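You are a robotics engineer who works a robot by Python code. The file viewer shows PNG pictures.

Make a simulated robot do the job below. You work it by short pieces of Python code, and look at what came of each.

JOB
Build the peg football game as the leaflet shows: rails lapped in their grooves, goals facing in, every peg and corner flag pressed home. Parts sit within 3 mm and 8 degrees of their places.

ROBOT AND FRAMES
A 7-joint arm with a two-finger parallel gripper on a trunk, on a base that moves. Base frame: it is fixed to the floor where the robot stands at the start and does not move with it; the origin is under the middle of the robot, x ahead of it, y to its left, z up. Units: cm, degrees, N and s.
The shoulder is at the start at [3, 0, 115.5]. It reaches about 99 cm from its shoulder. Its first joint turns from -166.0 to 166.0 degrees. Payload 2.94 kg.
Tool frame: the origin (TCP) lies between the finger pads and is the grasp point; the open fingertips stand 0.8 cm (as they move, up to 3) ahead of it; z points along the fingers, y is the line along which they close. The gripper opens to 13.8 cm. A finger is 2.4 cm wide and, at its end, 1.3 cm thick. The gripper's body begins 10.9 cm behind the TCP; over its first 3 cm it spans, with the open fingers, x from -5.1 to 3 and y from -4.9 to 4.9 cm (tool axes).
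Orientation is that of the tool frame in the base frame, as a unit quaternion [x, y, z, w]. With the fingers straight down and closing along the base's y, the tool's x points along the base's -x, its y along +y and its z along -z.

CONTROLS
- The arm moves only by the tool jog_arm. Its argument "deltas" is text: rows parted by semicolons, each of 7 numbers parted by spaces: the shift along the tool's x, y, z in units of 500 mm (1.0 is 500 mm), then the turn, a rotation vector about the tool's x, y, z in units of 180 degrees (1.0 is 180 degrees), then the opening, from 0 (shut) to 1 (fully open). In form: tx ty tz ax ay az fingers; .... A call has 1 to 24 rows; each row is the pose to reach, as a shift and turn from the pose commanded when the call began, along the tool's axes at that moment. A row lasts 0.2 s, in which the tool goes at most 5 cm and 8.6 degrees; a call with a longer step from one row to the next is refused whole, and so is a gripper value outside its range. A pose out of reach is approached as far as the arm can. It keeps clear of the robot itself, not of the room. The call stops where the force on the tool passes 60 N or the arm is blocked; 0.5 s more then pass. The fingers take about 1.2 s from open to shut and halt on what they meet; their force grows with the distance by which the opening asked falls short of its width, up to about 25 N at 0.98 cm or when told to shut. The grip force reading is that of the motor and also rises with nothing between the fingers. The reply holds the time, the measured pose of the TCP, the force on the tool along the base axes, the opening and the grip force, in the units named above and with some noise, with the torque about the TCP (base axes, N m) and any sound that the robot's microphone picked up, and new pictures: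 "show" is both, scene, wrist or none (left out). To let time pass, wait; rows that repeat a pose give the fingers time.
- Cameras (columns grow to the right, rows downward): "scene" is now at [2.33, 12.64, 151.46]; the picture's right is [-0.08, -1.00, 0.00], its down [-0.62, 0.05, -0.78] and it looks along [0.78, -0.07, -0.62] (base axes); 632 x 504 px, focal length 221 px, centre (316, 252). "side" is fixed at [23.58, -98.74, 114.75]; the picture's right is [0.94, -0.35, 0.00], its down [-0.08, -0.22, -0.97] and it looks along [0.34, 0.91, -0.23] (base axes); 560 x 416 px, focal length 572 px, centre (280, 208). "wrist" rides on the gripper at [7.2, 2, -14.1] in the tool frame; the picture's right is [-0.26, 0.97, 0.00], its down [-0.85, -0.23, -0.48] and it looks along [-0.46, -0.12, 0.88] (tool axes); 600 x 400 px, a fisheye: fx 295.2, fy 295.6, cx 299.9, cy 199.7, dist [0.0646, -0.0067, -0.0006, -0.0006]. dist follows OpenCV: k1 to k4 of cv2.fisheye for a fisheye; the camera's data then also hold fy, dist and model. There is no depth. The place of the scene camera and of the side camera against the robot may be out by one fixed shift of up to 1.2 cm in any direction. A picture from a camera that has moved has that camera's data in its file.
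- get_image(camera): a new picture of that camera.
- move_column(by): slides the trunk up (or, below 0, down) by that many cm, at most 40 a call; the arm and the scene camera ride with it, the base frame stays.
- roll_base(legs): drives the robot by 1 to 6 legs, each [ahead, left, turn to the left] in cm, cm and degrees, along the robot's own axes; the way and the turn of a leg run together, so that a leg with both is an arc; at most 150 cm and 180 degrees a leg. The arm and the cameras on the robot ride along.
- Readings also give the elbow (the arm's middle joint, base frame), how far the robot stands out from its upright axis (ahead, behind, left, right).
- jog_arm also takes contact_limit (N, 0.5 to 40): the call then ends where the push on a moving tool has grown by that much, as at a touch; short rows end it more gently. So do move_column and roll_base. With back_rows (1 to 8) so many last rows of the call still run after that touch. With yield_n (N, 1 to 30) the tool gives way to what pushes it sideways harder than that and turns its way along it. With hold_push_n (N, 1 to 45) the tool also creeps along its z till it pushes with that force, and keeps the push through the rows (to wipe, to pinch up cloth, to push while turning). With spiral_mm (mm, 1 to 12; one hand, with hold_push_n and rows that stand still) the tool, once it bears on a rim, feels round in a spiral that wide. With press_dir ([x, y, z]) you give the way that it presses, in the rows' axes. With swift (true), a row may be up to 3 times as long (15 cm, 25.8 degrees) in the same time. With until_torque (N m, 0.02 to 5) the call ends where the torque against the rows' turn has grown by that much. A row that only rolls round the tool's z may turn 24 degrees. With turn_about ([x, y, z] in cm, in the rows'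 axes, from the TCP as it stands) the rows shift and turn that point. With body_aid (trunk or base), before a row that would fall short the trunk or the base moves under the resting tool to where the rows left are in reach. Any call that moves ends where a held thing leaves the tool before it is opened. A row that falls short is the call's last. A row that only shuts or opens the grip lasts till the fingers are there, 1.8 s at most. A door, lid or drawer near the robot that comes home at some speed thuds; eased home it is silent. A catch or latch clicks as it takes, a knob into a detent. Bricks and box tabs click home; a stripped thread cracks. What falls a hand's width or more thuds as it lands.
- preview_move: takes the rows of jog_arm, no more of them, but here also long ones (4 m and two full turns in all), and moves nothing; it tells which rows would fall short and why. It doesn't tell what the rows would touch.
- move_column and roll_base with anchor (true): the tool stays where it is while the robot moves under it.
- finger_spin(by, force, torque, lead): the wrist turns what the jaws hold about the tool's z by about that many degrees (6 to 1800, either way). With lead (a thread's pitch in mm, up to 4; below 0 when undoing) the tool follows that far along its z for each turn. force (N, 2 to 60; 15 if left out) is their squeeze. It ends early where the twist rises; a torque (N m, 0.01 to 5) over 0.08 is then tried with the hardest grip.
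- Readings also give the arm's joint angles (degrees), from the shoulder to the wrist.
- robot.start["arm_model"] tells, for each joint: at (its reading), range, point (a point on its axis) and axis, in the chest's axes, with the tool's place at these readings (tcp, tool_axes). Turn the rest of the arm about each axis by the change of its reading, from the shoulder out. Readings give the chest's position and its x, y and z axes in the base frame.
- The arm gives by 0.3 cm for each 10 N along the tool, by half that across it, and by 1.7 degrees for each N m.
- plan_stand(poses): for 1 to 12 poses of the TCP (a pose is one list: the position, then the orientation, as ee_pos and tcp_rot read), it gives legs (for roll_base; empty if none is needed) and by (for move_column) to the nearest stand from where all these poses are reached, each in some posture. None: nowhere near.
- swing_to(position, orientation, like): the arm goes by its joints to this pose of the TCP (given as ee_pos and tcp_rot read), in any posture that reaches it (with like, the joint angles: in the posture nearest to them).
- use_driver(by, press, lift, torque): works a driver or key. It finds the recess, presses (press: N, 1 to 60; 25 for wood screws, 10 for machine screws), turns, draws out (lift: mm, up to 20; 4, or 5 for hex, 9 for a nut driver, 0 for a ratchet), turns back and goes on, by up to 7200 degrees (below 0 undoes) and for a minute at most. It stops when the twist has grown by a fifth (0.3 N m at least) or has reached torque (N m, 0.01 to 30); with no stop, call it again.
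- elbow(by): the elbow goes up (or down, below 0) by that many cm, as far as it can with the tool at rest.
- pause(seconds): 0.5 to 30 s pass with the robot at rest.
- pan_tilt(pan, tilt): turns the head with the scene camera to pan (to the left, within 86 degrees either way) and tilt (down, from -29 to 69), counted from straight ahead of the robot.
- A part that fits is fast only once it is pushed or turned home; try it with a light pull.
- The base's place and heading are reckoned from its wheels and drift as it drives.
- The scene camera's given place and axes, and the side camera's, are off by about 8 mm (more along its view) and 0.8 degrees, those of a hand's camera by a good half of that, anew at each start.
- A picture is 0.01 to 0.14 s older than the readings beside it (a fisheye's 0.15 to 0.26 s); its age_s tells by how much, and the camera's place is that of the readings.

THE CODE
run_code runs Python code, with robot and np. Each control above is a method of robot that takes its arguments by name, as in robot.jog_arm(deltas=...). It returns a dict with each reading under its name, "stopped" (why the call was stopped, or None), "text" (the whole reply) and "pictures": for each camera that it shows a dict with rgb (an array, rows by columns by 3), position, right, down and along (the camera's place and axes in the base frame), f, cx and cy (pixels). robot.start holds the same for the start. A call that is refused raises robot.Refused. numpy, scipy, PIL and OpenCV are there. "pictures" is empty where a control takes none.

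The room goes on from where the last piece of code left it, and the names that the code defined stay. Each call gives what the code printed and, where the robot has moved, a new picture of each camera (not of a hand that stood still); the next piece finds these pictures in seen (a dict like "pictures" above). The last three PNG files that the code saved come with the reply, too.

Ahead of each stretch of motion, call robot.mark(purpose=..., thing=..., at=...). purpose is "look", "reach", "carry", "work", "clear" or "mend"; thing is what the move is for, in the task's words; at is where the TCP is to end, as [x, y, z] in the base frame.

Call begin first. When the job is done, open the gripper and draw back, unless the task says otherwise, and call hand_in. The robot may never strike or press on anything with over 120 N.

Request:
begin()

```text
The code runs in /workdir/runs/start0.
t: 0.0
ee_pos: [20.48, -28.87, 115.67]
tcp_rot: [0.001, 1.0, 0.0, 0.001]
wrist_force: [0.7, 0.9, 0.5]
moment: [0.04, -0.05, -0.02]
finger_gap: 13.82
gripper_force: 0.1
joint angles: [-1.9, -10.9, -53.9, 116.0, -9.3, 70.7, -48.4]
elbow: [-1.7, -3.19, 151.2]
trunk travel left (down, up): [-37.5, 7.9]
robot x, y, heading: [0.06, -0.03, -0.0]
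stands out: [28.3, 28.3, 28.3, 38.1]
chest position: [0.02, -0.04, 115.47]
chest axes: [[1.0, 0.0, 0.0], [0.0, 1.0, 0.0], [0.0, 0.0, 1.0]]
head pan, tilt: [-4.8, 38.4]
at 0 s; pictures: scene, wrist, side
```

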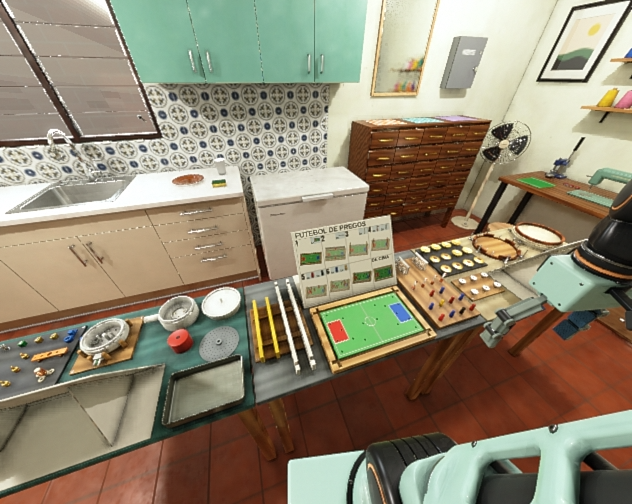

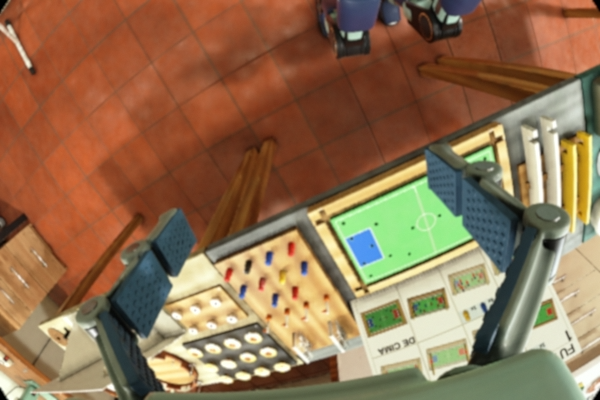

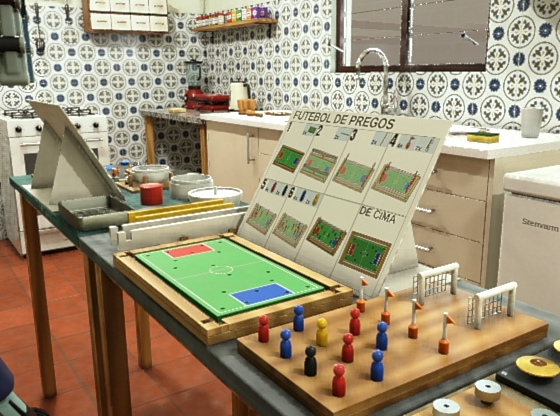

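```python
from PIL import Image
import cv2, os
print(os.getcwd())
print(robot.start.keys())
print(robot.start['arm_model'])
for k,p in robot.start['pictures'].items():
    print(k,{a:b for a,b in p.items() if a!='rgb'})
def crop(img,x0,y0,x1,y1,s,name):
    im=Image.fromarray(img[y0:y1,x0:x1]).resize((int((x1-x0)*s),int((y1-y0)*s)),Image.LANCZOS)
    im.save(name)
P=robot.start['pictures']
crop(P['side']['rgb'],230,100,460,300,5,'a.png')
crop(P['scene']['rgb'],240,200,500,390,5,'b.png')
crop(P['side']['rgb'],90,180,560,416,3,'c.png')
```

```text
/workdir/runs/start0
dict_keys(['stopped', 'text', 't', 'ee_pos', 'tcp_rot', 'wrist_force', 'moment', 'finger_gap', 'gripper_force', 'joint angles', 'elbow', 'trunk travel left (down, up)', 'robot x, y, heading', 'stands out', 'chest position', 'chest axes', 'head pan, tilt', 'pictures', 'arm_model'])
{'at': [-1.91, -10.91, -53.88, 116.02, -9.3, 70.72, -48.39], 'range': [[-164.0, 164.0], [-84.0, 118.0], [-147.0, 147.0], [2.0, 147.0], [-164.0, 164.0], [-115.0, 115.0], [-172.0, 172.0]], 'point': [[3.0, 0.0, -14.0], [3.0, 0.0, 0.0], [0.96, -0.07, 10.6], [-1.74, -2.92, 35.73], [5.61, -12.03, 35.21], [20.53, -28.82, 27.35], [20.53, -28.81, 20.35]], 'axis': [[0.0, 0.0, -1.0], [-0.0332, 0.9994, 0.0], [-0.1891, -0.0063, 0.9819], [0.7732, 0.6155, 0.1529], [0.627, -0.7054, -0.3305], [0.7475, 0.6642, 0.0003], [0.0, 0.0005, -1.0]], 'slides': [False, False, False, False, False, False, False], 'tcp': [20.53, -28.8, 0.15], 'tool_axes': [[-1.0, -0.0003, 0.0], [-0.0003, 1.0, 0.0005], [0.0, 0.0005, -1.0]]}
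scene {'position': array([  2.33,  12.64, 151.46]), 'right': array([-0.0831, -0.9965,  0.    ]), 'down': array([-0.6187,  0.0516, -0.7839]), 'along': array([ 0.7812, -0.0651, -0.6208]), 'f': 221.2, 'cx': 316.0, 'cy': 252.0, 'age_s': 0.05}
wrist {'position': array([ 13.24, -26.86, 129.71]), 'right': array([2.618e-01, 9.651e-01, 2.000e-04]), 'down': array([ 0.8486, -0.2303,  0.4761]), 'along': array([ 0.4596, -0.1245, -0.8794]), 'f': 295.2, 'cx': 299.9, 'cy': 199.7, 'fy': 295.6, 'dist': array([ 0.0646, -0.0067, -0.0006, -0.0006]), 'model': 'fisheye', 'age_s': 0.189}
side {'position': array([ 23.58, -98.74, 114.75]), 'right': array([ 0.9367, -0.3501,  0.    ]), 'down': array([-0.082 , -0.2193, -0.9722]), 'along': array([ 0.3403,  0.9107, -0.2341]), 'f': 571.5, 'cx': 280.0, 'cy': 208.0, 'age_s': 0.096}
at 0 s; pictures: a.png, b.png, c.png
```

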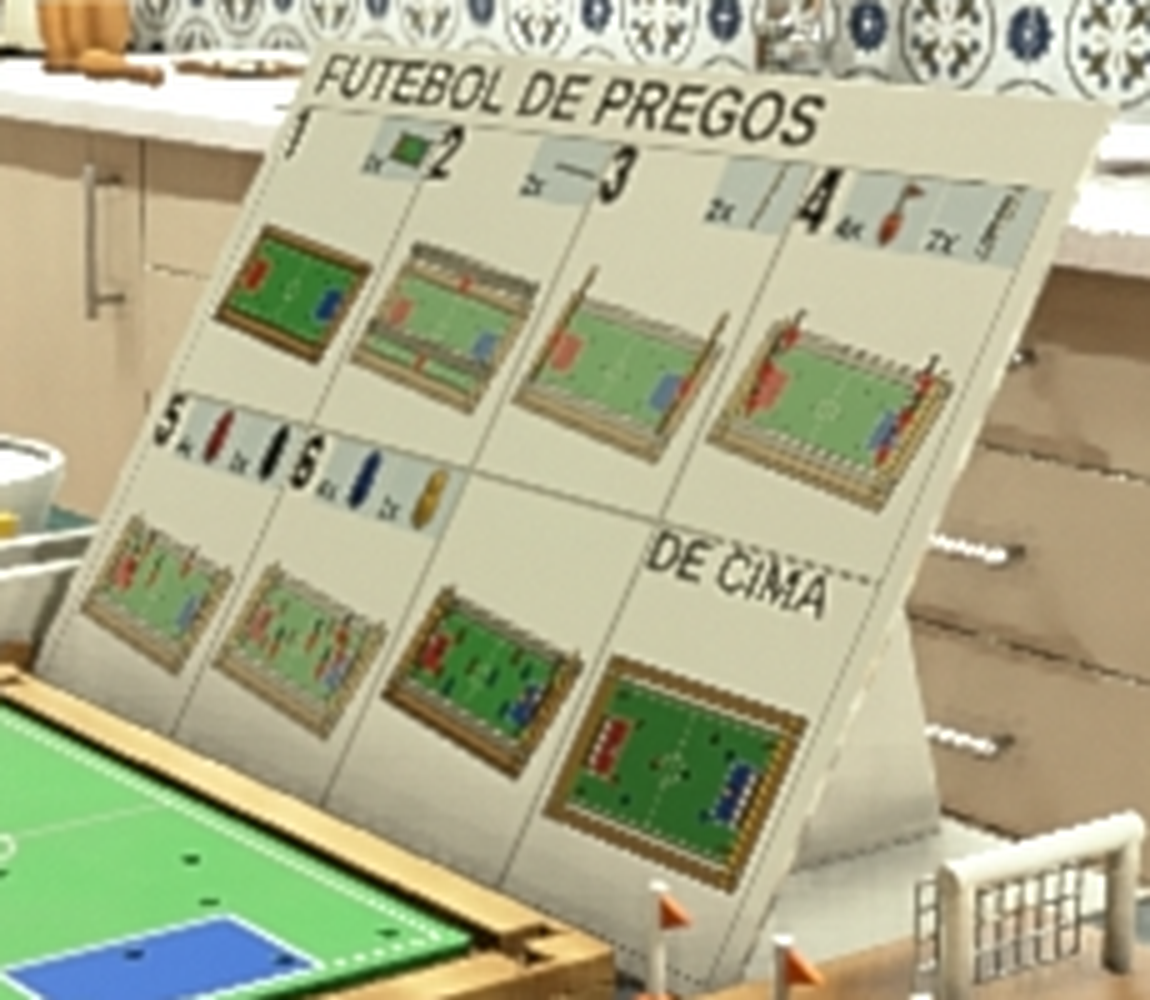

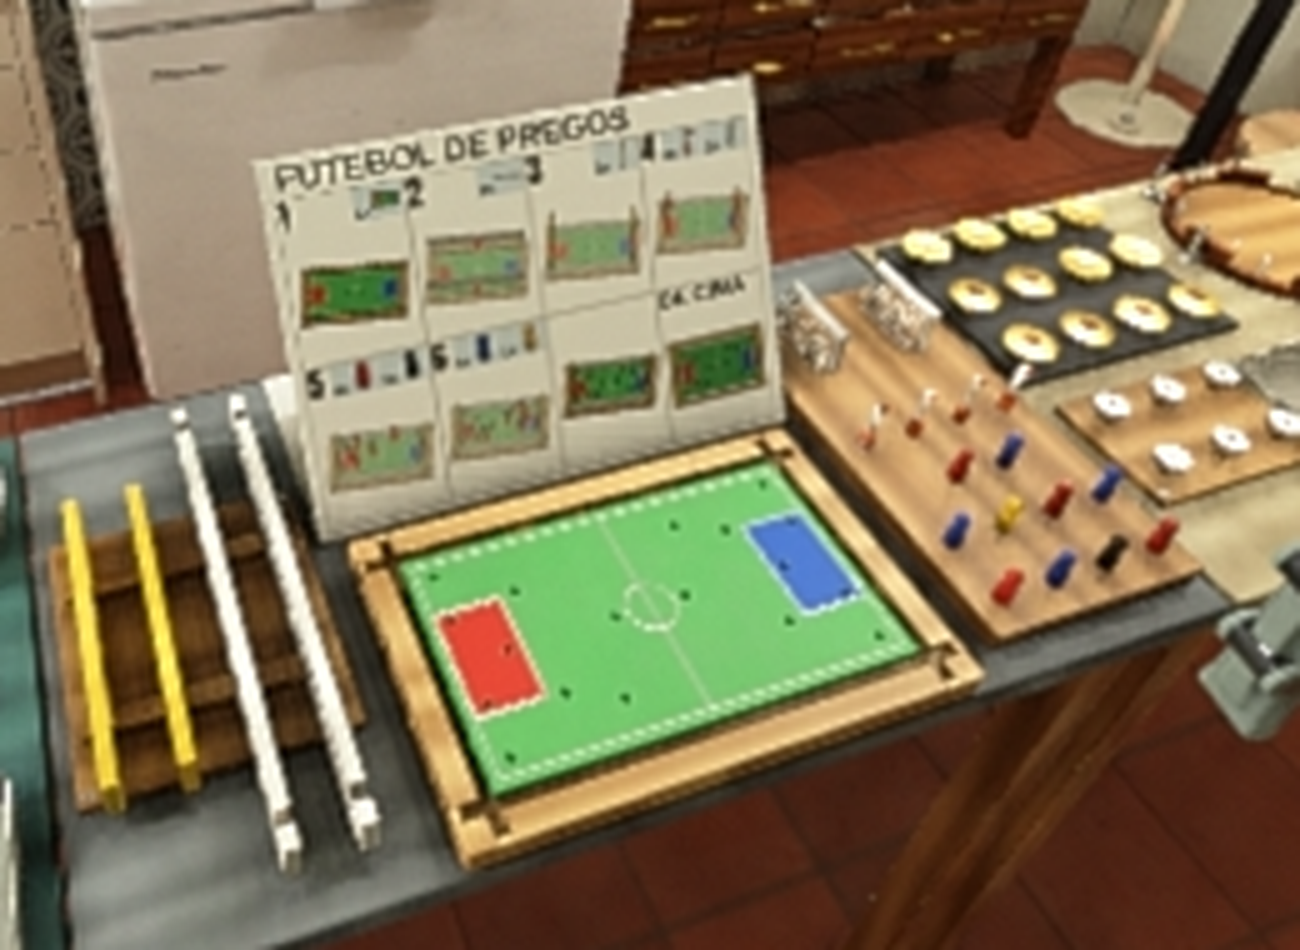

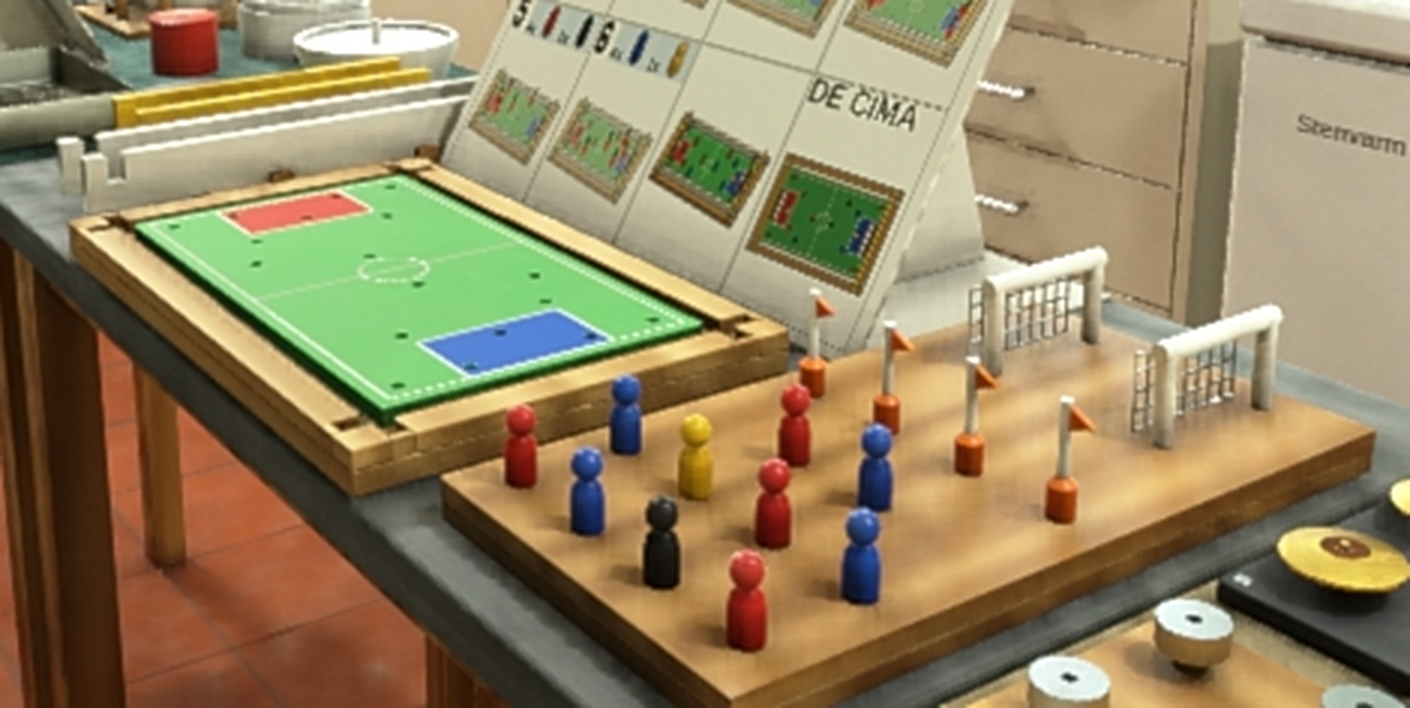

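```python
from scipy.spatial.transform import Rotation as Rot
np.set_printoptions(precision=3,suppress=True,linewidth=150)
def ray(c,u,v):
    if c.get('model')=='fisheye':
        K=np.array([[c['f'],0,c['cx']],[0,c['fy'],c['cy']],[0,0,1]])
        xd=(u-c['cx'])/c['f']; yd=(v-c['cy'])/c['fy']
        td=np.hypot(xd,yd); th=td; k=c['dist']
        for _ in range(20):
            f=th*(1+k[0]*th**2+k[1]*th**4+k[2]*th**6+k[3]*th**8)-td
            df=1+3*k[0]*th**2+5*k[1]*th**4+7*k[2]*th**6+9*k[3]*th**8
            th-=f/df
        s=np.sin(th)/max(td,1e-9)
        d=np.array([xd*s,yd*s,np.cos(th)])
    else:
        d=np.array([(u-c['cx'])/c['f'],(v-c['cy'])/c['f'],1.0])
    w=d[0]*c['right']+d[1]*c['down']+d[2]*c['along']
    return w/np.linalg.norm(w)
def proj(c,X):
    X=np.atleast_2d(np.array(X,float))-c['position']
    x=X@c['right'];y=X@c['down'];z=X@c['along']
    if c.get('model')=='fisheye':
        r=np.hypot(x,y); th=np.arctan2(r,z);k=c['dist']
        td=th*(1+k[0]*th**2+k[1]*th**4+k[2]*th**6+k[3]*th**8)
        s=td/np.maximum(r,1e-9)
        return np.stack([c['cx']+c['f']*x*s,c['cy']+c['fy']*y*s],1)
    return np.stack([c['cx']+c['f']*x/z,c['cy']+c['f']*y/z],1)
def onz(c,u,v,z):
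    d=ray(c,u,v); return c['position']+d*(z-c['position'][2])/d[2]
def tri(obs):
    A=np.zeros((3,3));b=np.zeros(3)
    for c,u,v in obs:
        d=ray(c,u,v);M=np.eye(3)-np.outer(d,d);A+=M;b+=M@c['position']
    X=np.linalg.solve(A,b)
    return X,[float(np.linalg.norm(np.cross(X-c['position'],ray(c,u,v)))) for c,u,v in obs]
def avg(cam,n=6):
    ps=[robot.get_image(camera=cam)['pictures'][cam] for _ in range(n)]
    p=dict(ps[-1]); p['rgb']=np.clip(np.mean([q['rgb'].astype(float) for q in ps],0)+.5,0,255).astype(np.uint8)
    return p
S0=avg('scene');D0=avg('side');W0=avg('wrist')
sb=lambda x,y:(240+x/5-.5,200+y/5-.5)
sc=lambda x,y:(90+x/3-.5,180+y/3-.5)
pairs={'nearL':((465,858),(72,222)),'nearR':((982,675),(352,460)),'farR':((778,428),(788,322)),'farL':((350,545),(428,157)),
'hNL':((511,757),(174,227)),'hNR':((880,636),(398,385)),'hFR':((763,486),(653,320)),'hFL':((433,577),(388,187)),
'trayNL':((1000,632),(443,478)),'trayNR':((1203,565),(733,703))}
for k,(a,b) in pairs.items():
    print(k,*tri([(S0,*sb(*a)),(D0,*sc(*b))]))
crop(D0['rgb'],230,100,460,300,5,'a.png')
crop(W0['rgb'],200,90,600,400,3.5,'b.png')
```

```text
nearL [30.673  5.242 82.527] [0.79834301158609, 0.7983430115860869]
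nearR [ 39.481 -31.533  82.193] [1.0378083166968974, 1.0378083166968861]
farR [ 63.016 -25.624  82.837] [0.4300904033948082, 0.43009040339483023]
farL [54.287 10.765 82.662] [0.3714136549132313, 0.37141365491323086]
hNL [36.338  1.514 82.791] [0.875776808418804, 0.8757768084188081]
hNR [ 42.908 -25.655  82.664] [0.836425516162659, 0.8364255161626636]
hFR [ 57.078 -22.272  82.607] [0.5515883313961547, 0.5515883313961361]
hFL [50.28   4.91  82.869] [0.7725254555971124, 0.7725254555971195]
trayNL [ 42.642 -34.472  82.159] [0.9868897792844024, 0.986889779284401]
trayNR [ 47.229 -52.889  81.701] [0.8908729266800174, 0.8908729266800189]
at 0 s; pictures: a.png, b.png
```

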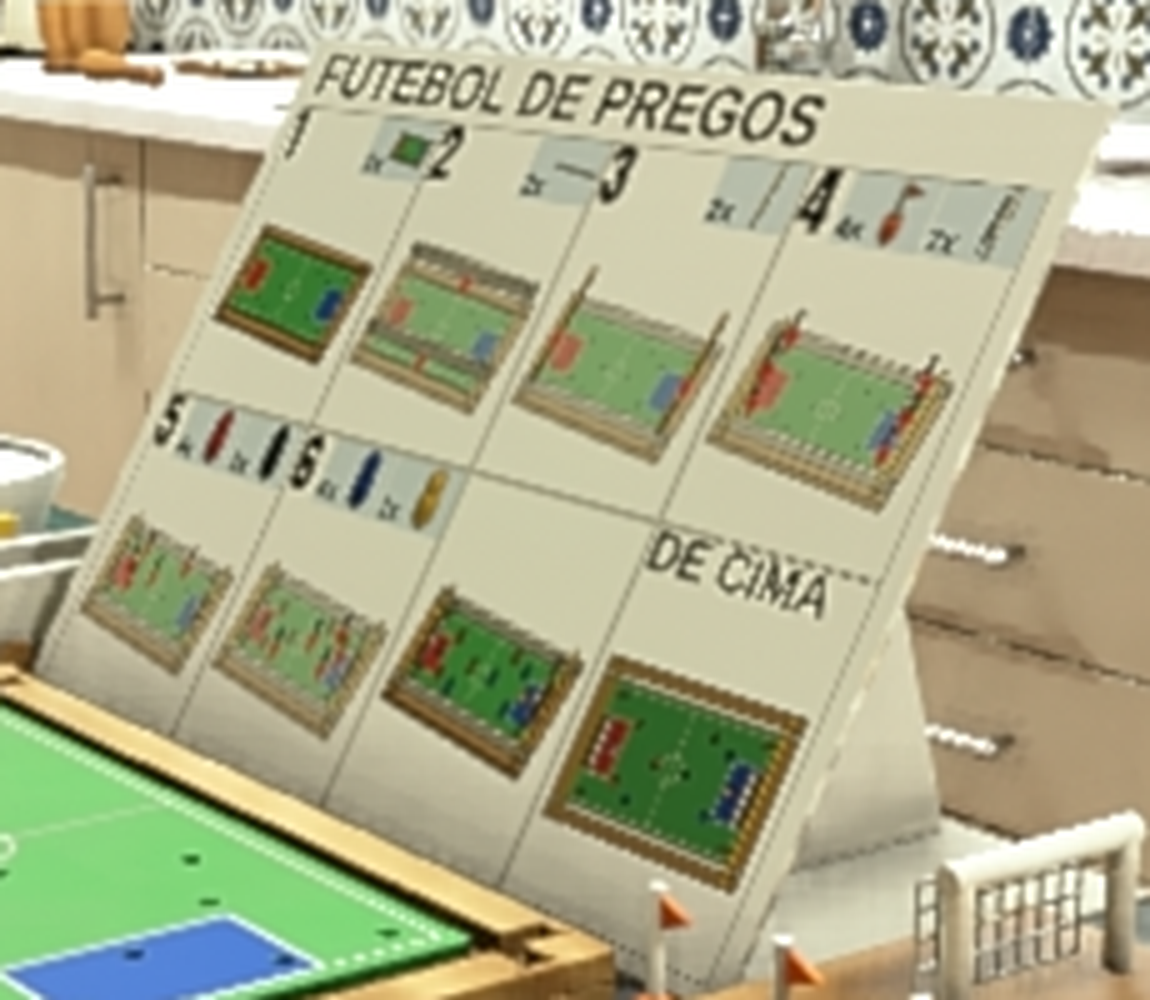

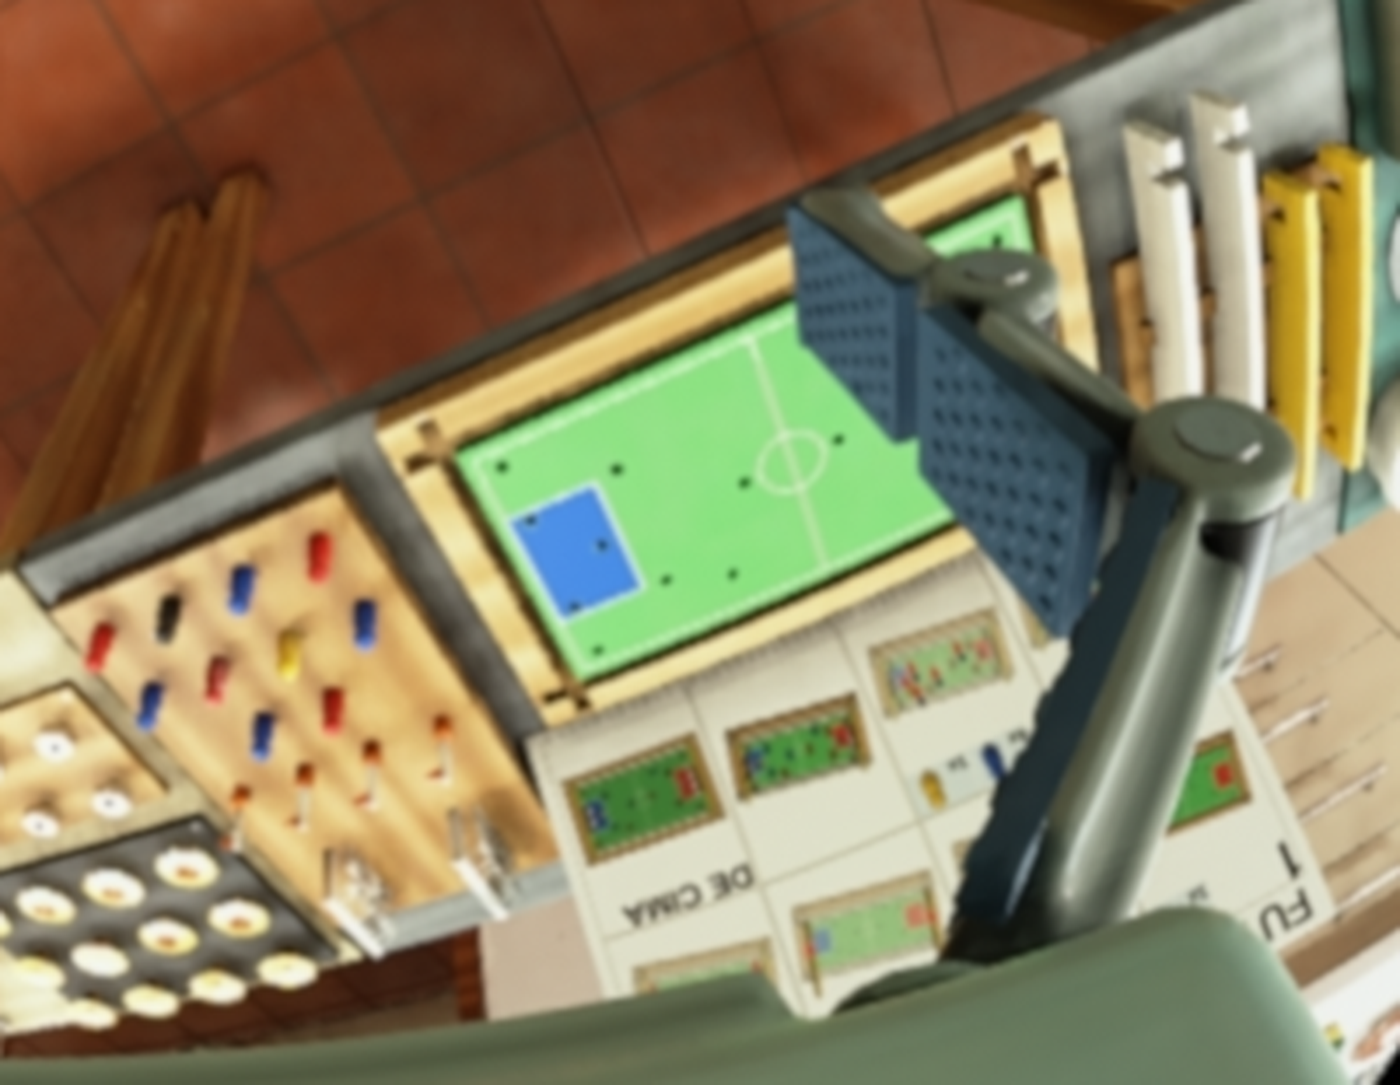

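```python
th0=np.radians(13.4)
V=np.array([np.cos(th0),np.sin(th0),0]);U=np.array([-np.sin(th0),np.cos(th0),0]);C=np.array([46.7,-10.35,0])
def b(X): X=np.array(X)-C; return np.array([X@V,X@U,X[2]])
sa=lambda x,y:(230+x/5-.5,100+y/5-.5)
wb=lambda x,y:(200+x/3.5-.5,90+y/3.5-.5)
T={'leafTL':[(S0,*sb(253,160)),(D0,*sa(318,42))],'leafTR':[(S0,*sb(750,74)),(D0,*sa(1118,108))],
'w1near':[(S0,*sb(368,820)),(D0,*sc(90,157)),(W0,*wb(1165,135))],'w2near':[(S0,*sb(288,845)),(D0,*sc(65,140)),(W0,*wb(1228,103))],
'y1near':[(S0,*sb(190,770)),(W0,*wb(1303,180))],'y2near':[(S0,*sb(113,790)),(W0,*wb(1357,155))],
'y1far':[(S0,*sb(133,488)),(D0,*sc(428,70)),(W0,*wb(1303,495))],'y2far':[(S0,*sb(69,503)),(D0,*sc(398,60)),(W0,*wb(1352,465))],
'hNL':[(S0,*sb(511,757)),(D0,*sc(174,227)),(W0,*wb(997,240))],'hNR':[(S0,*sb(880,636)),(D0,*sc(398,385)),(W0,*wb(502,467))],'hFR':[(S0,*sb(763,486)),(D0,*sc(653,320)),(W0,*wb(598,650))],
'goal1far':[(S0,*sb(797,283)),(D0,*sc(1103,250)),(W0,*wb(503,915))],'goal1near':[(S0,*sb(843,335)),(D0,*sc(990,280)),(W0,*wb(460,862))],
'goal2far':[(S0,*sb(884,262)),(D0,*sc(1275,308)),(W0,*wb(380,952))],'goal2near':[(S0,*sb(937,312)),(D0,*sc(1160,345)),(W0,*wb(332,903))],
'red1head':[(S0,*sb(1014,578)),(D0,*sc(520,418)),(W0,*wb(318,570))],
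}
for k,o in T.items():
    X,e=tri(o);print(k,X,b(X),np.round(e,2))
for nm,uv in {'legR':(412,397),'legR2':(422,393),'legL':(272,458),'legL2':(292,450)}.items():
    X=onz(S0,*uv,0);print(nm,X,b(X))
for nm,uv in {'legR':(255,150),'legR2':(270,143),'legL':(422,70)}.items():
    X=onz(W0,*uv,0);print(nm,X,b(X))
for uv in [(300,393),(400,362),(480,330)]:
    X=onz(S0,*uv,80.3);print('edge',X,b(X))
print('robot',b([0,0,0]))
crop(S0['rgb'],200,280,520,504,4,'a.png')
crop(W0['rgb'],200,0,600,260,3,'b.png')
```

```text
leafTL [ 69.884  16.45  107.294] [ 28.763  20.698 107.294] [0.44 0.44]
leafTR [ 80.304 -24.12  107.142] [ 29.498 -21.183 107.142] [0.09 0.09]
w1near [32.574 11.048 85.197] [-8.783 24.089 85.197] [0.41 1.07 0.7 ]
w2near [31.496 15.69  85.203] [-8.756 28.855 85.203] [0.44 1.13 0.71]
y1near [36.76  21.418 86.365] [-2.307 33.207 86.365] [0.4 0.4]
y2near [35.895 25.879 86.526] [-2.115 37.747 86.526] [0.45 0.45]
y1far [59.521 26.989 85.632] [21.125 33.351 85.632] [0.28 1.3  1.58]
y2far [58.438 31.669 85.598] [21.156 38.155 85.598] [0.25 1.4  1.65]
hNL [36.807  1.57  83.117] [-6.861 13.888 83.117] [0.31 1.45 1.14]
hNR [ 43.331 -26.282  82.996] [ -6.97  -14.717  82.996] [0.67 1.38 1.24]
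hFR [ 57.499 -22.915  83.166] [  7.593 -14.725  83.166] [0.64 1.28 1.58]
goal1far [ 77.249 -32.468  87.556] [ 24.591 -28.596  87.556] [0.9  0.96 1.68]
goal1near [ 69.918 -33.934  87.493] [ 17.12  -28.322  87.493] [1.   1.15 1.82]
goal2far [ 79.473 -41.807  87.591] [ 24.591 -38.195  87.591] [0.95 0.99 1.72]
goal2near [ 72.064 -43.336  87.584] [ 17.029 -37.966  87.584] [0.93 1.17 1.8 ]
red1head [ 45.668 -36.785  85.376] [ -7.13  -25.476  85.376] [0.92 1.26 1.38]
legR [ 47.657 -49.264   0.   ] [ -8.087 -38.077   0.   ]
legR2 [ 49.235 -56.263   0.   ] [ -8.174 -45.251   0.   ]
legL [27.17  32.954  0.   ] [-8.962 46.651  0.   ]
legL2 [29.405 22.857  0.   ] [-9.129 36.311  0.   ]
legR [ 50.311 -58.469   0.   ] [ -7.639 -47.646   0.   ]
legR2 [ 48.991 -50.718   0.   ] [ -7.127 -39.8     0.   ]
legL [32.645 23.466  0.   ] [-5.835 36.153  0.   ]
edge [27.278 15.172 80.3  ] [-12.978  29.328  80.3  ]
edge [ 33.45  -16.782  80.3  ] [-14.38   -3.186  80.3  ]
edge [ 42.099 -49.677  80.3  ] [-13.59 -37.19  80.3 ]
robot [-43.03   20.891   0.   ]
at 0 s; pictures: a.png, b.png
```

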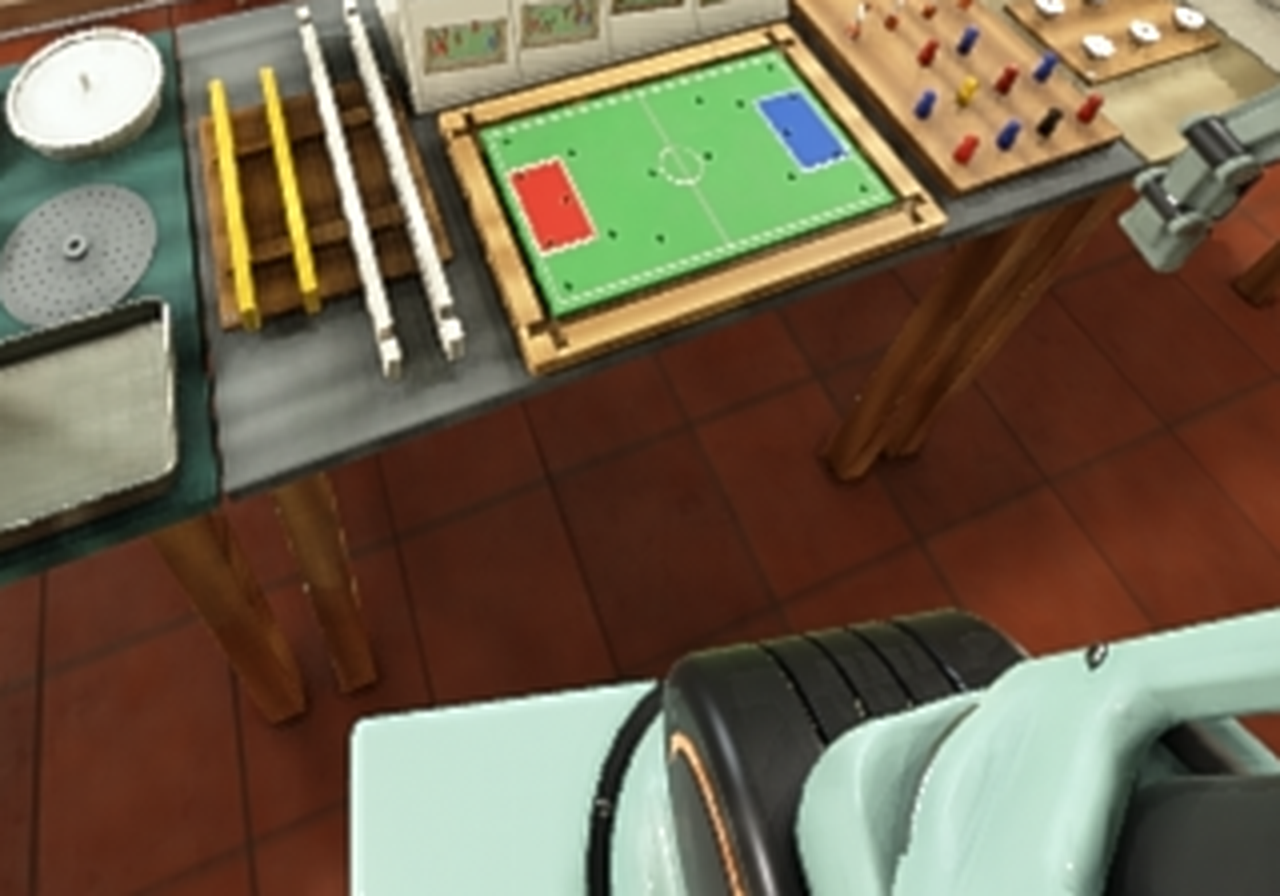

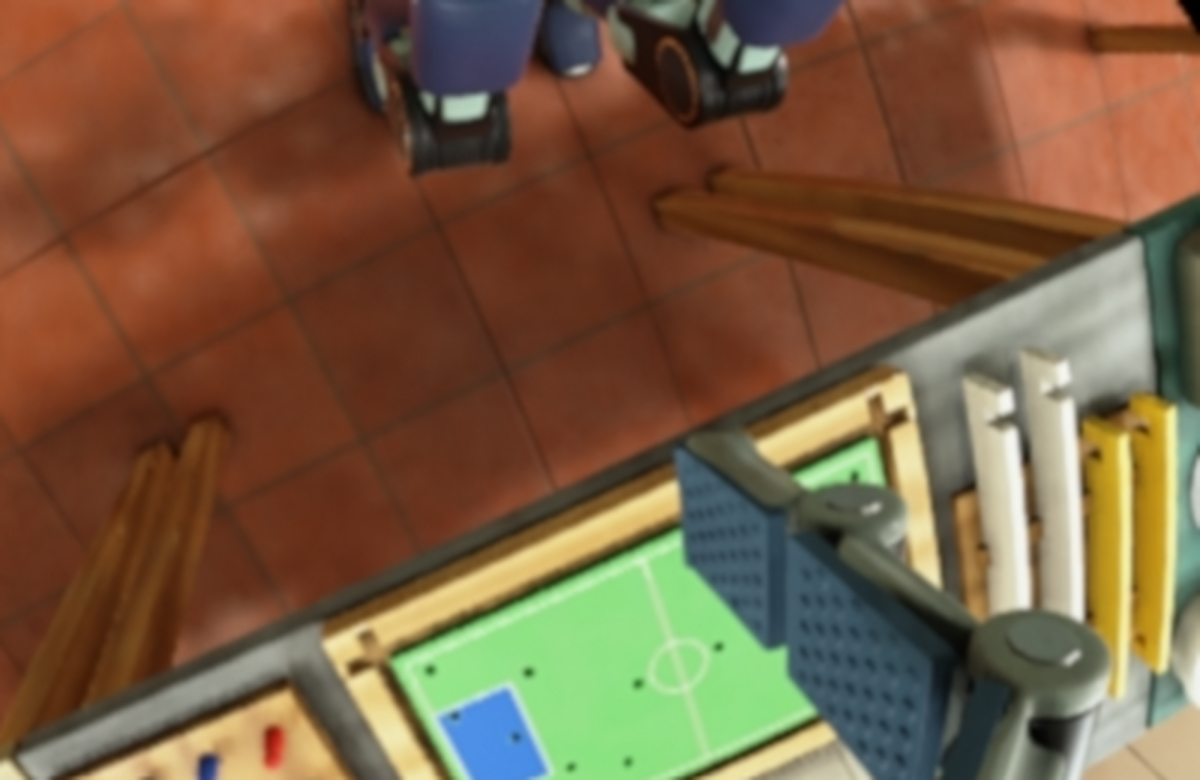

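```python
r=robot.get_image(camera='wrist'); print(r.keys()); print(r['text'])
def B(v,u,z): return C+v*V+u*U+np.array([0,0,z])
def Rdown(yaw):  # yaw deg relative to board heading; 0: tool x = -V, y=+U
    a=th0+np.radians(yaw)
    return Rot.from_euler('z',a)*Rot.from_quat([0,1,0,0])
poses=[(8,24,87,0),(10,38,88,0),(-9.5,0,87,90),(9.5,0,87,90),(21,-38,89,0),(21,-28,89,0),(-7,-40,87,0),(0,-14,89,180),(0,14,89,0),(21,-38,98,0)]
print(robot.plan_stand(poses=[list(B(*p[:3]))+list(Rdown(p[3]).as_quat()) for p in poses]))
for u0 in [0,-3,-6]:
    print(u0,[round(float(np.linalg.norm(B(p[0],p[1],p[2]+27.2)-B(-40,u0,115.5))),1) for p in poses])
am=robot.start['arm_model'];pt=np.array(am['point'])
print(np.linalg.norm(pt[3]-pt[1]),np.linalg.norm(pt[5]-pt[3]))
for uv in [(520,262),(585,240),(497,270),(530,300)]:
    print(uv,[b(onz(S0,*uv,z)) for z in (80,107)])
crop(S0['rgb'],440,190,632,380,5,'a.png')
```

```text
dict_keys(['stopped', 'text', 'taken', 'pictures'])
taken
{'stopped': None, 'text': 'legs: [[30.0, -22.5, 0.0]]\nby: -30.0', 'legs': [[30.0, -22.5, 0.0]], 'by': -30.0, 'pictures': {}}
0 [53.7, 62.8, 30.5, 49.5, 71.9, 67.1, 51.9, 42.4, 42.4, 72.5]
-3 [55.1, 64.7, 30.7, 49.6, 70.3, 65.9, 49.6, 41.5, 43.5, 71.0]
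-6 [56.6, 66.6, 31.1, 49.9, 68.9, 64.8, 47.4, 40.8, 44.7, 69.6]
36.16112415287998 35.17083024325698
(520, 262) [array([  9.06 , -88.427,  80.   ]), array([ -8.658, -42.681, 107.   ])]
(585, 240) [array([  11.312, -141.63 ,   80.   ]), array([ -7.257, -75.783, 107.   ])]
(497, 270) [array([  8.275, -72.37 ,  80.   ]), array([ -9.146, -32.691, 107.   ])]
(530, 300) [array([ -9.354, -68.688,  80.   ]), array([-20.115, -30.4  , 107.   ])]
at 0 s; pictures: scene, wrist, side, a.png
```

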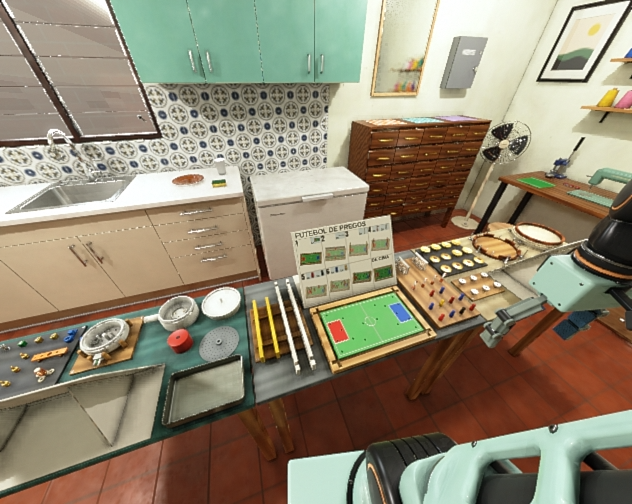

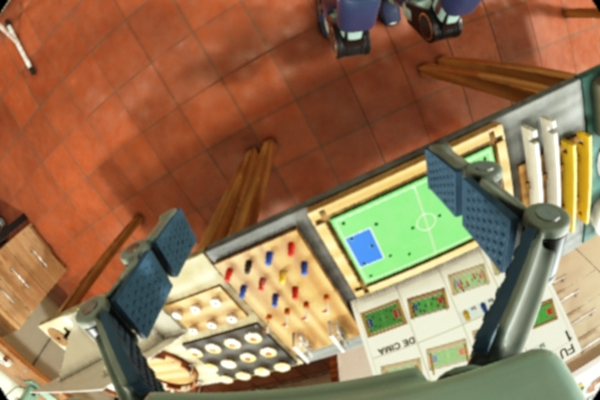

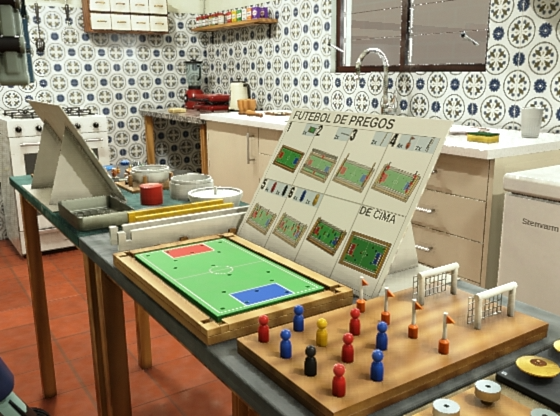

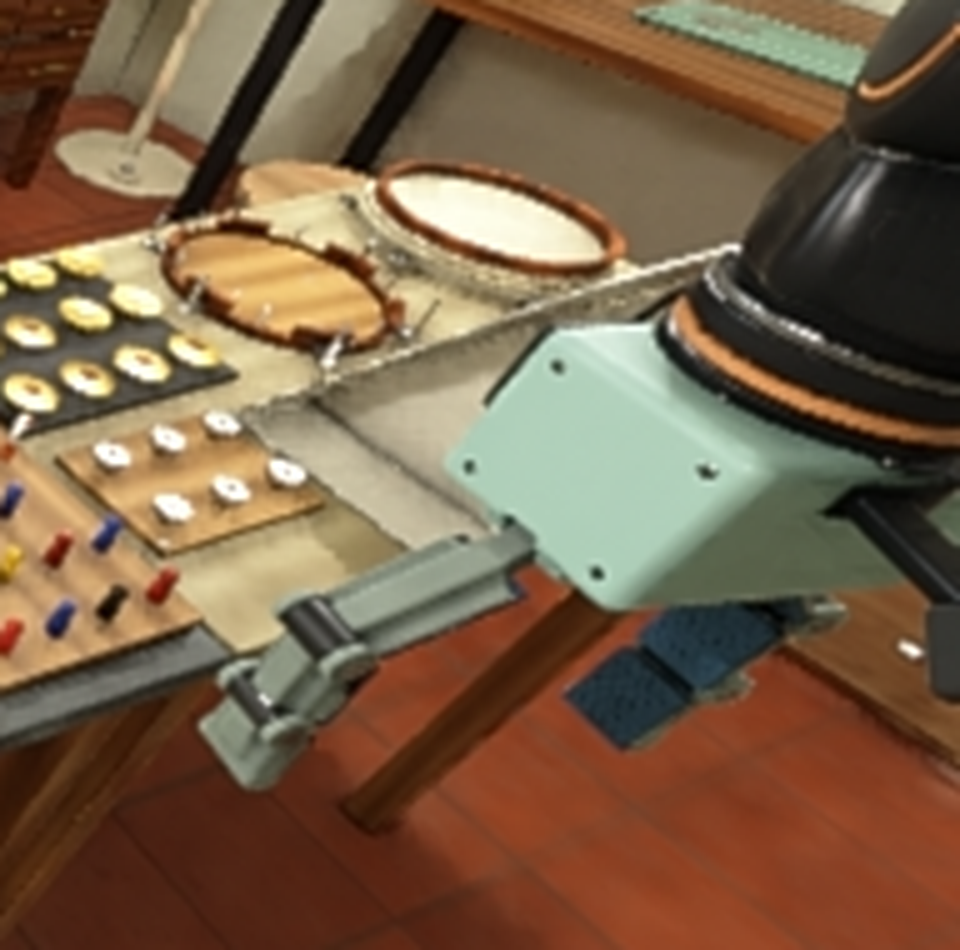

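```python
for nm,uv in {'wR1':(338,57),'wR2':(369,53),'wL1':(430,42),'wL2':(461,33)}.items():
    print(nm,[onz(W0,*uv,z) for z in (0,7,14)])
print([onz(S0,288,461,z) for z in (100,105,110)])
for uv in [(252,150),(275,143),(265,140),(420,68),(436,58)]:
    print(uv,b(onz(W0,*uv,0)))
for uv in [(408,392),(413,399),(418,394),(428,393)]:
    print(uv,b(onz(S0,*uv,0)))
crop(W0['rgb'],280,0,520,110,5,'a.png')
```

```text
wR1 [array([ 19.722, -12.062,   0.   ]), array([ 19.372, -12.86 ,   7.   ]), array([ 19.022, -13.659,  14.   ])]
wR2 [array([20.935,  1.235,  0.   ]), array([20.52 , -0.281,  7.   ]), array([20.105, -1.798, 14.   ])]
wL1 [array([21.074, 29.287,  0.   ]), array([20.652, 26.257,  7.   ]), array([20.229, 23.227, 14.   ])]
wL2 [array([19.097, 45.156,  0.   ]), array([18.781, 41.269,  7.   ]), array([18.465, 37.383, 14.   ])]
[array([ 10.159,  16.79 , 100.   ]), array([  9.399,  16.387, 105.   ]), array([  8.638,  15.983, 110.   ])]
(252, 150) [ -8.332 -48.873   0.   ]
(275, 143) [ -6.007 -37.792   0.   ]
(265, 140) [ -9.483 -41.066   0.   ]
(420, 68) [-7.031 35.617  0.   ]
(436, 58) [-8.156 44.433  0.   ]
(408, 392) [ -5.043 -37.462   0.   ]
(413, 399) [ -9.166 -37.975   0.   ]
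(418, 394) [ -7.867 -42.572   0.   ]
(428, 393) [ -9.317 -48.734   0.   ]
at 0 s; pictures: a.png
```

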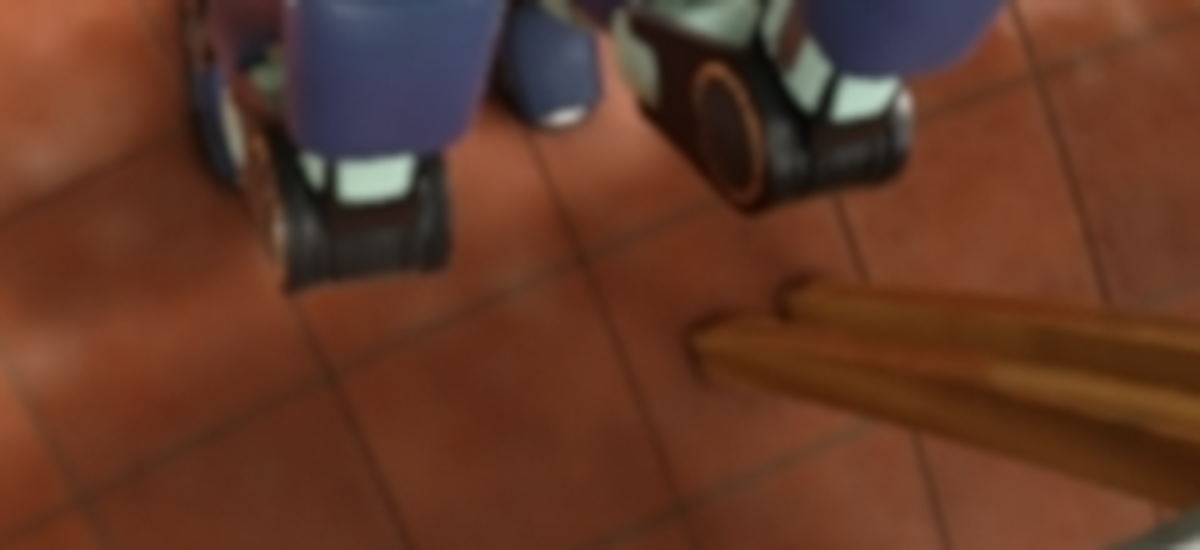

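```python
LOG=[]
def show(r):
    print(r['text'])
robot.mark(purpose="reach",thing="first white rail (stand in front of the board)",at=[float(x) for x in B(-18.5,-34,115.7)])
r=robot.roll_base(legs=[[7.04,-25.3,13.4]]); show(r); LOG.append(r)
print(b([*r['robot x, y, heading'][:2],0]))
```

```text
t: 2.7
ee_pos: [35.96, -47.75, 115.69]
tcp_rot: [-0.111, 0.994, 0.0, 0.0]
wrist_force: [-0.6, 0.6, 0.9]
moment: [0.04, 0.0, -0.04]
finger_gap: 13.82
gripper_force: 0.1
joint angles: [-1.9, -10.8, -53.9, 116.0, -9.3, 70.8, -48.4]
elbow: [8.4, -27.32, 151.17]
trunk travel left (down, up): [-37.5, 7.9]
robot x, y, heading: [9.59, -24.1, 12.7]
stands out: [28.3, 28.3, 28.3, 38.2]
chest position: [9.6, -24.16, 115.56]
chest axes: [[0.9755, 0.2198, 0.0001], [-0.2198, 0.9755, 0.0005], [0.0, -0.0005, 1.0]]
head pan, tilt: [-4.8, 38.4]
[-39.286  -4.776   0.   ]
at 3 s; pictures: scene, wrist, side
```

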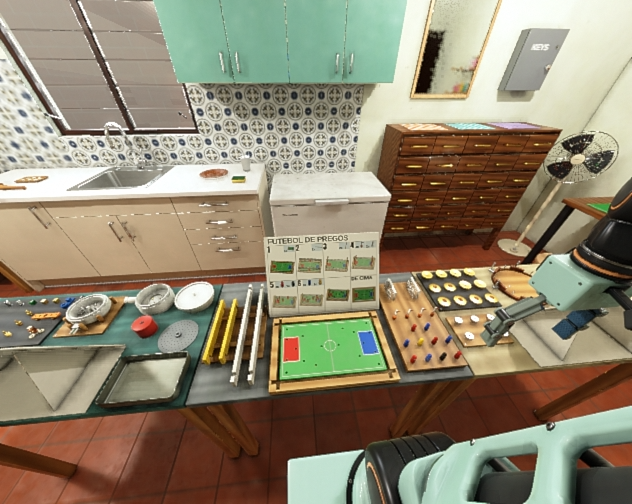

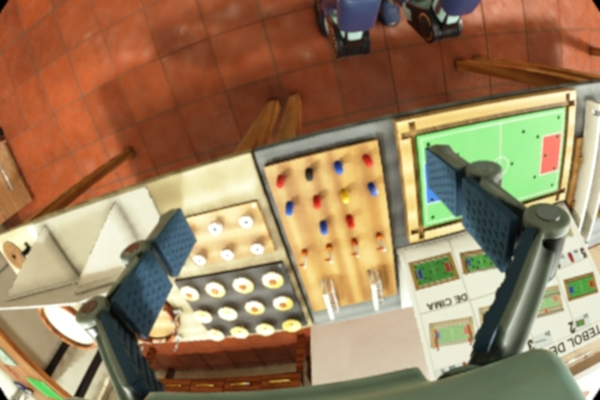

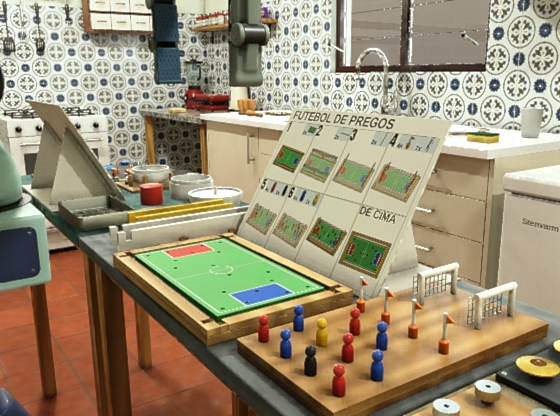

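```python
ps=[robot.get_image(camera='wrist')['pictures']['wrist'] for _ in range(8)]
for p in ps: print(p['position'],np.round(p['right'],4).tolist(),np.round(p['along'],4).tolist())
def camR(p):
    M=np.stack([p['right'],p['down'],p['along']],1); return Rot.from_matrix(M)
Rt=Rot.from_quat(r['tcp_rot']);
print((Rt.inv()*camR(ps[0])).as_matrix(), Rt.inv().apply(ps[0]['position']-np.array(r['ee_pos'])))
R0=Rot.from_quat(robot.start['tcp_rot']);p0=robot.start['pictures']['wrist']
print((R0.inv()*camR(p0)).as_matrix(), R0.inv().apply(p0['position']-np.array(robot.start['ee_pos'])))
print(r['ee_pos'],r['tcp_rot'])
S1=avg('scene');D1=avg('side');W1=avg('wrist')
crop(S1['rgb'],190,220,480,410,5,'a.png')
crop(W1['rgb'],240,120,420,340,5,'b.png')
```

```text
[ 28.28 -47.48 129.65] [0.0435, 0.9991, 0.0013] [0.4747, -0.0196, -0.8799]
[ 28.28 -47.48 129.65] [0.0435, 0.9991, 0.0013] [0.4747, -0.0196, -0.8799]
[ 28.28 -47.48 129.65] [0.0435, 0.9991, 0.0013] [0.4747, -0.0196, -0.8799]
[ 28.28 -47.48 129.65] [0.0435, 0.9991, 0.0013] [0.4747, -0.0196, -0.8799]
[ 28.28 -47.48 129.65] [0.0435, 0.9991, 0.0013] [0.4747, -0.0196, -0.8799]
[ 28.28 -47.48 129.65] [0.0435, 0.9991, 0.0013] [0.4747, -0.0196, -0.8799]
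[ 28.28 -47.48 129.65] [0.0435, 0.9991, 0.0013] [0.4747, -0.0196, -0.8799]
[ 28.28 -47.48 129.65] [0.0435, 0.9991, 0.0013] [0.4747, -0.0196, -0.8799]
[[-0.263 -0.849 -0.459]
 [ 0.965 -0.232 -0.124]
 [-0.001 -0.475  0.88 ]] [  7.431   1.957 -13.96 ]
[[-0.26  -0.85  -0.458]
 [ 0.966 -0.229 -0.124]
 [ 0.    -0.474  0.88 ]] [  7.216   1.996 -14.054]
[35.96, -47.75, 115.69] [-0.111, 0.994, 0.0, 0.0]
at 3 s; pictures: a.png, b.png
```

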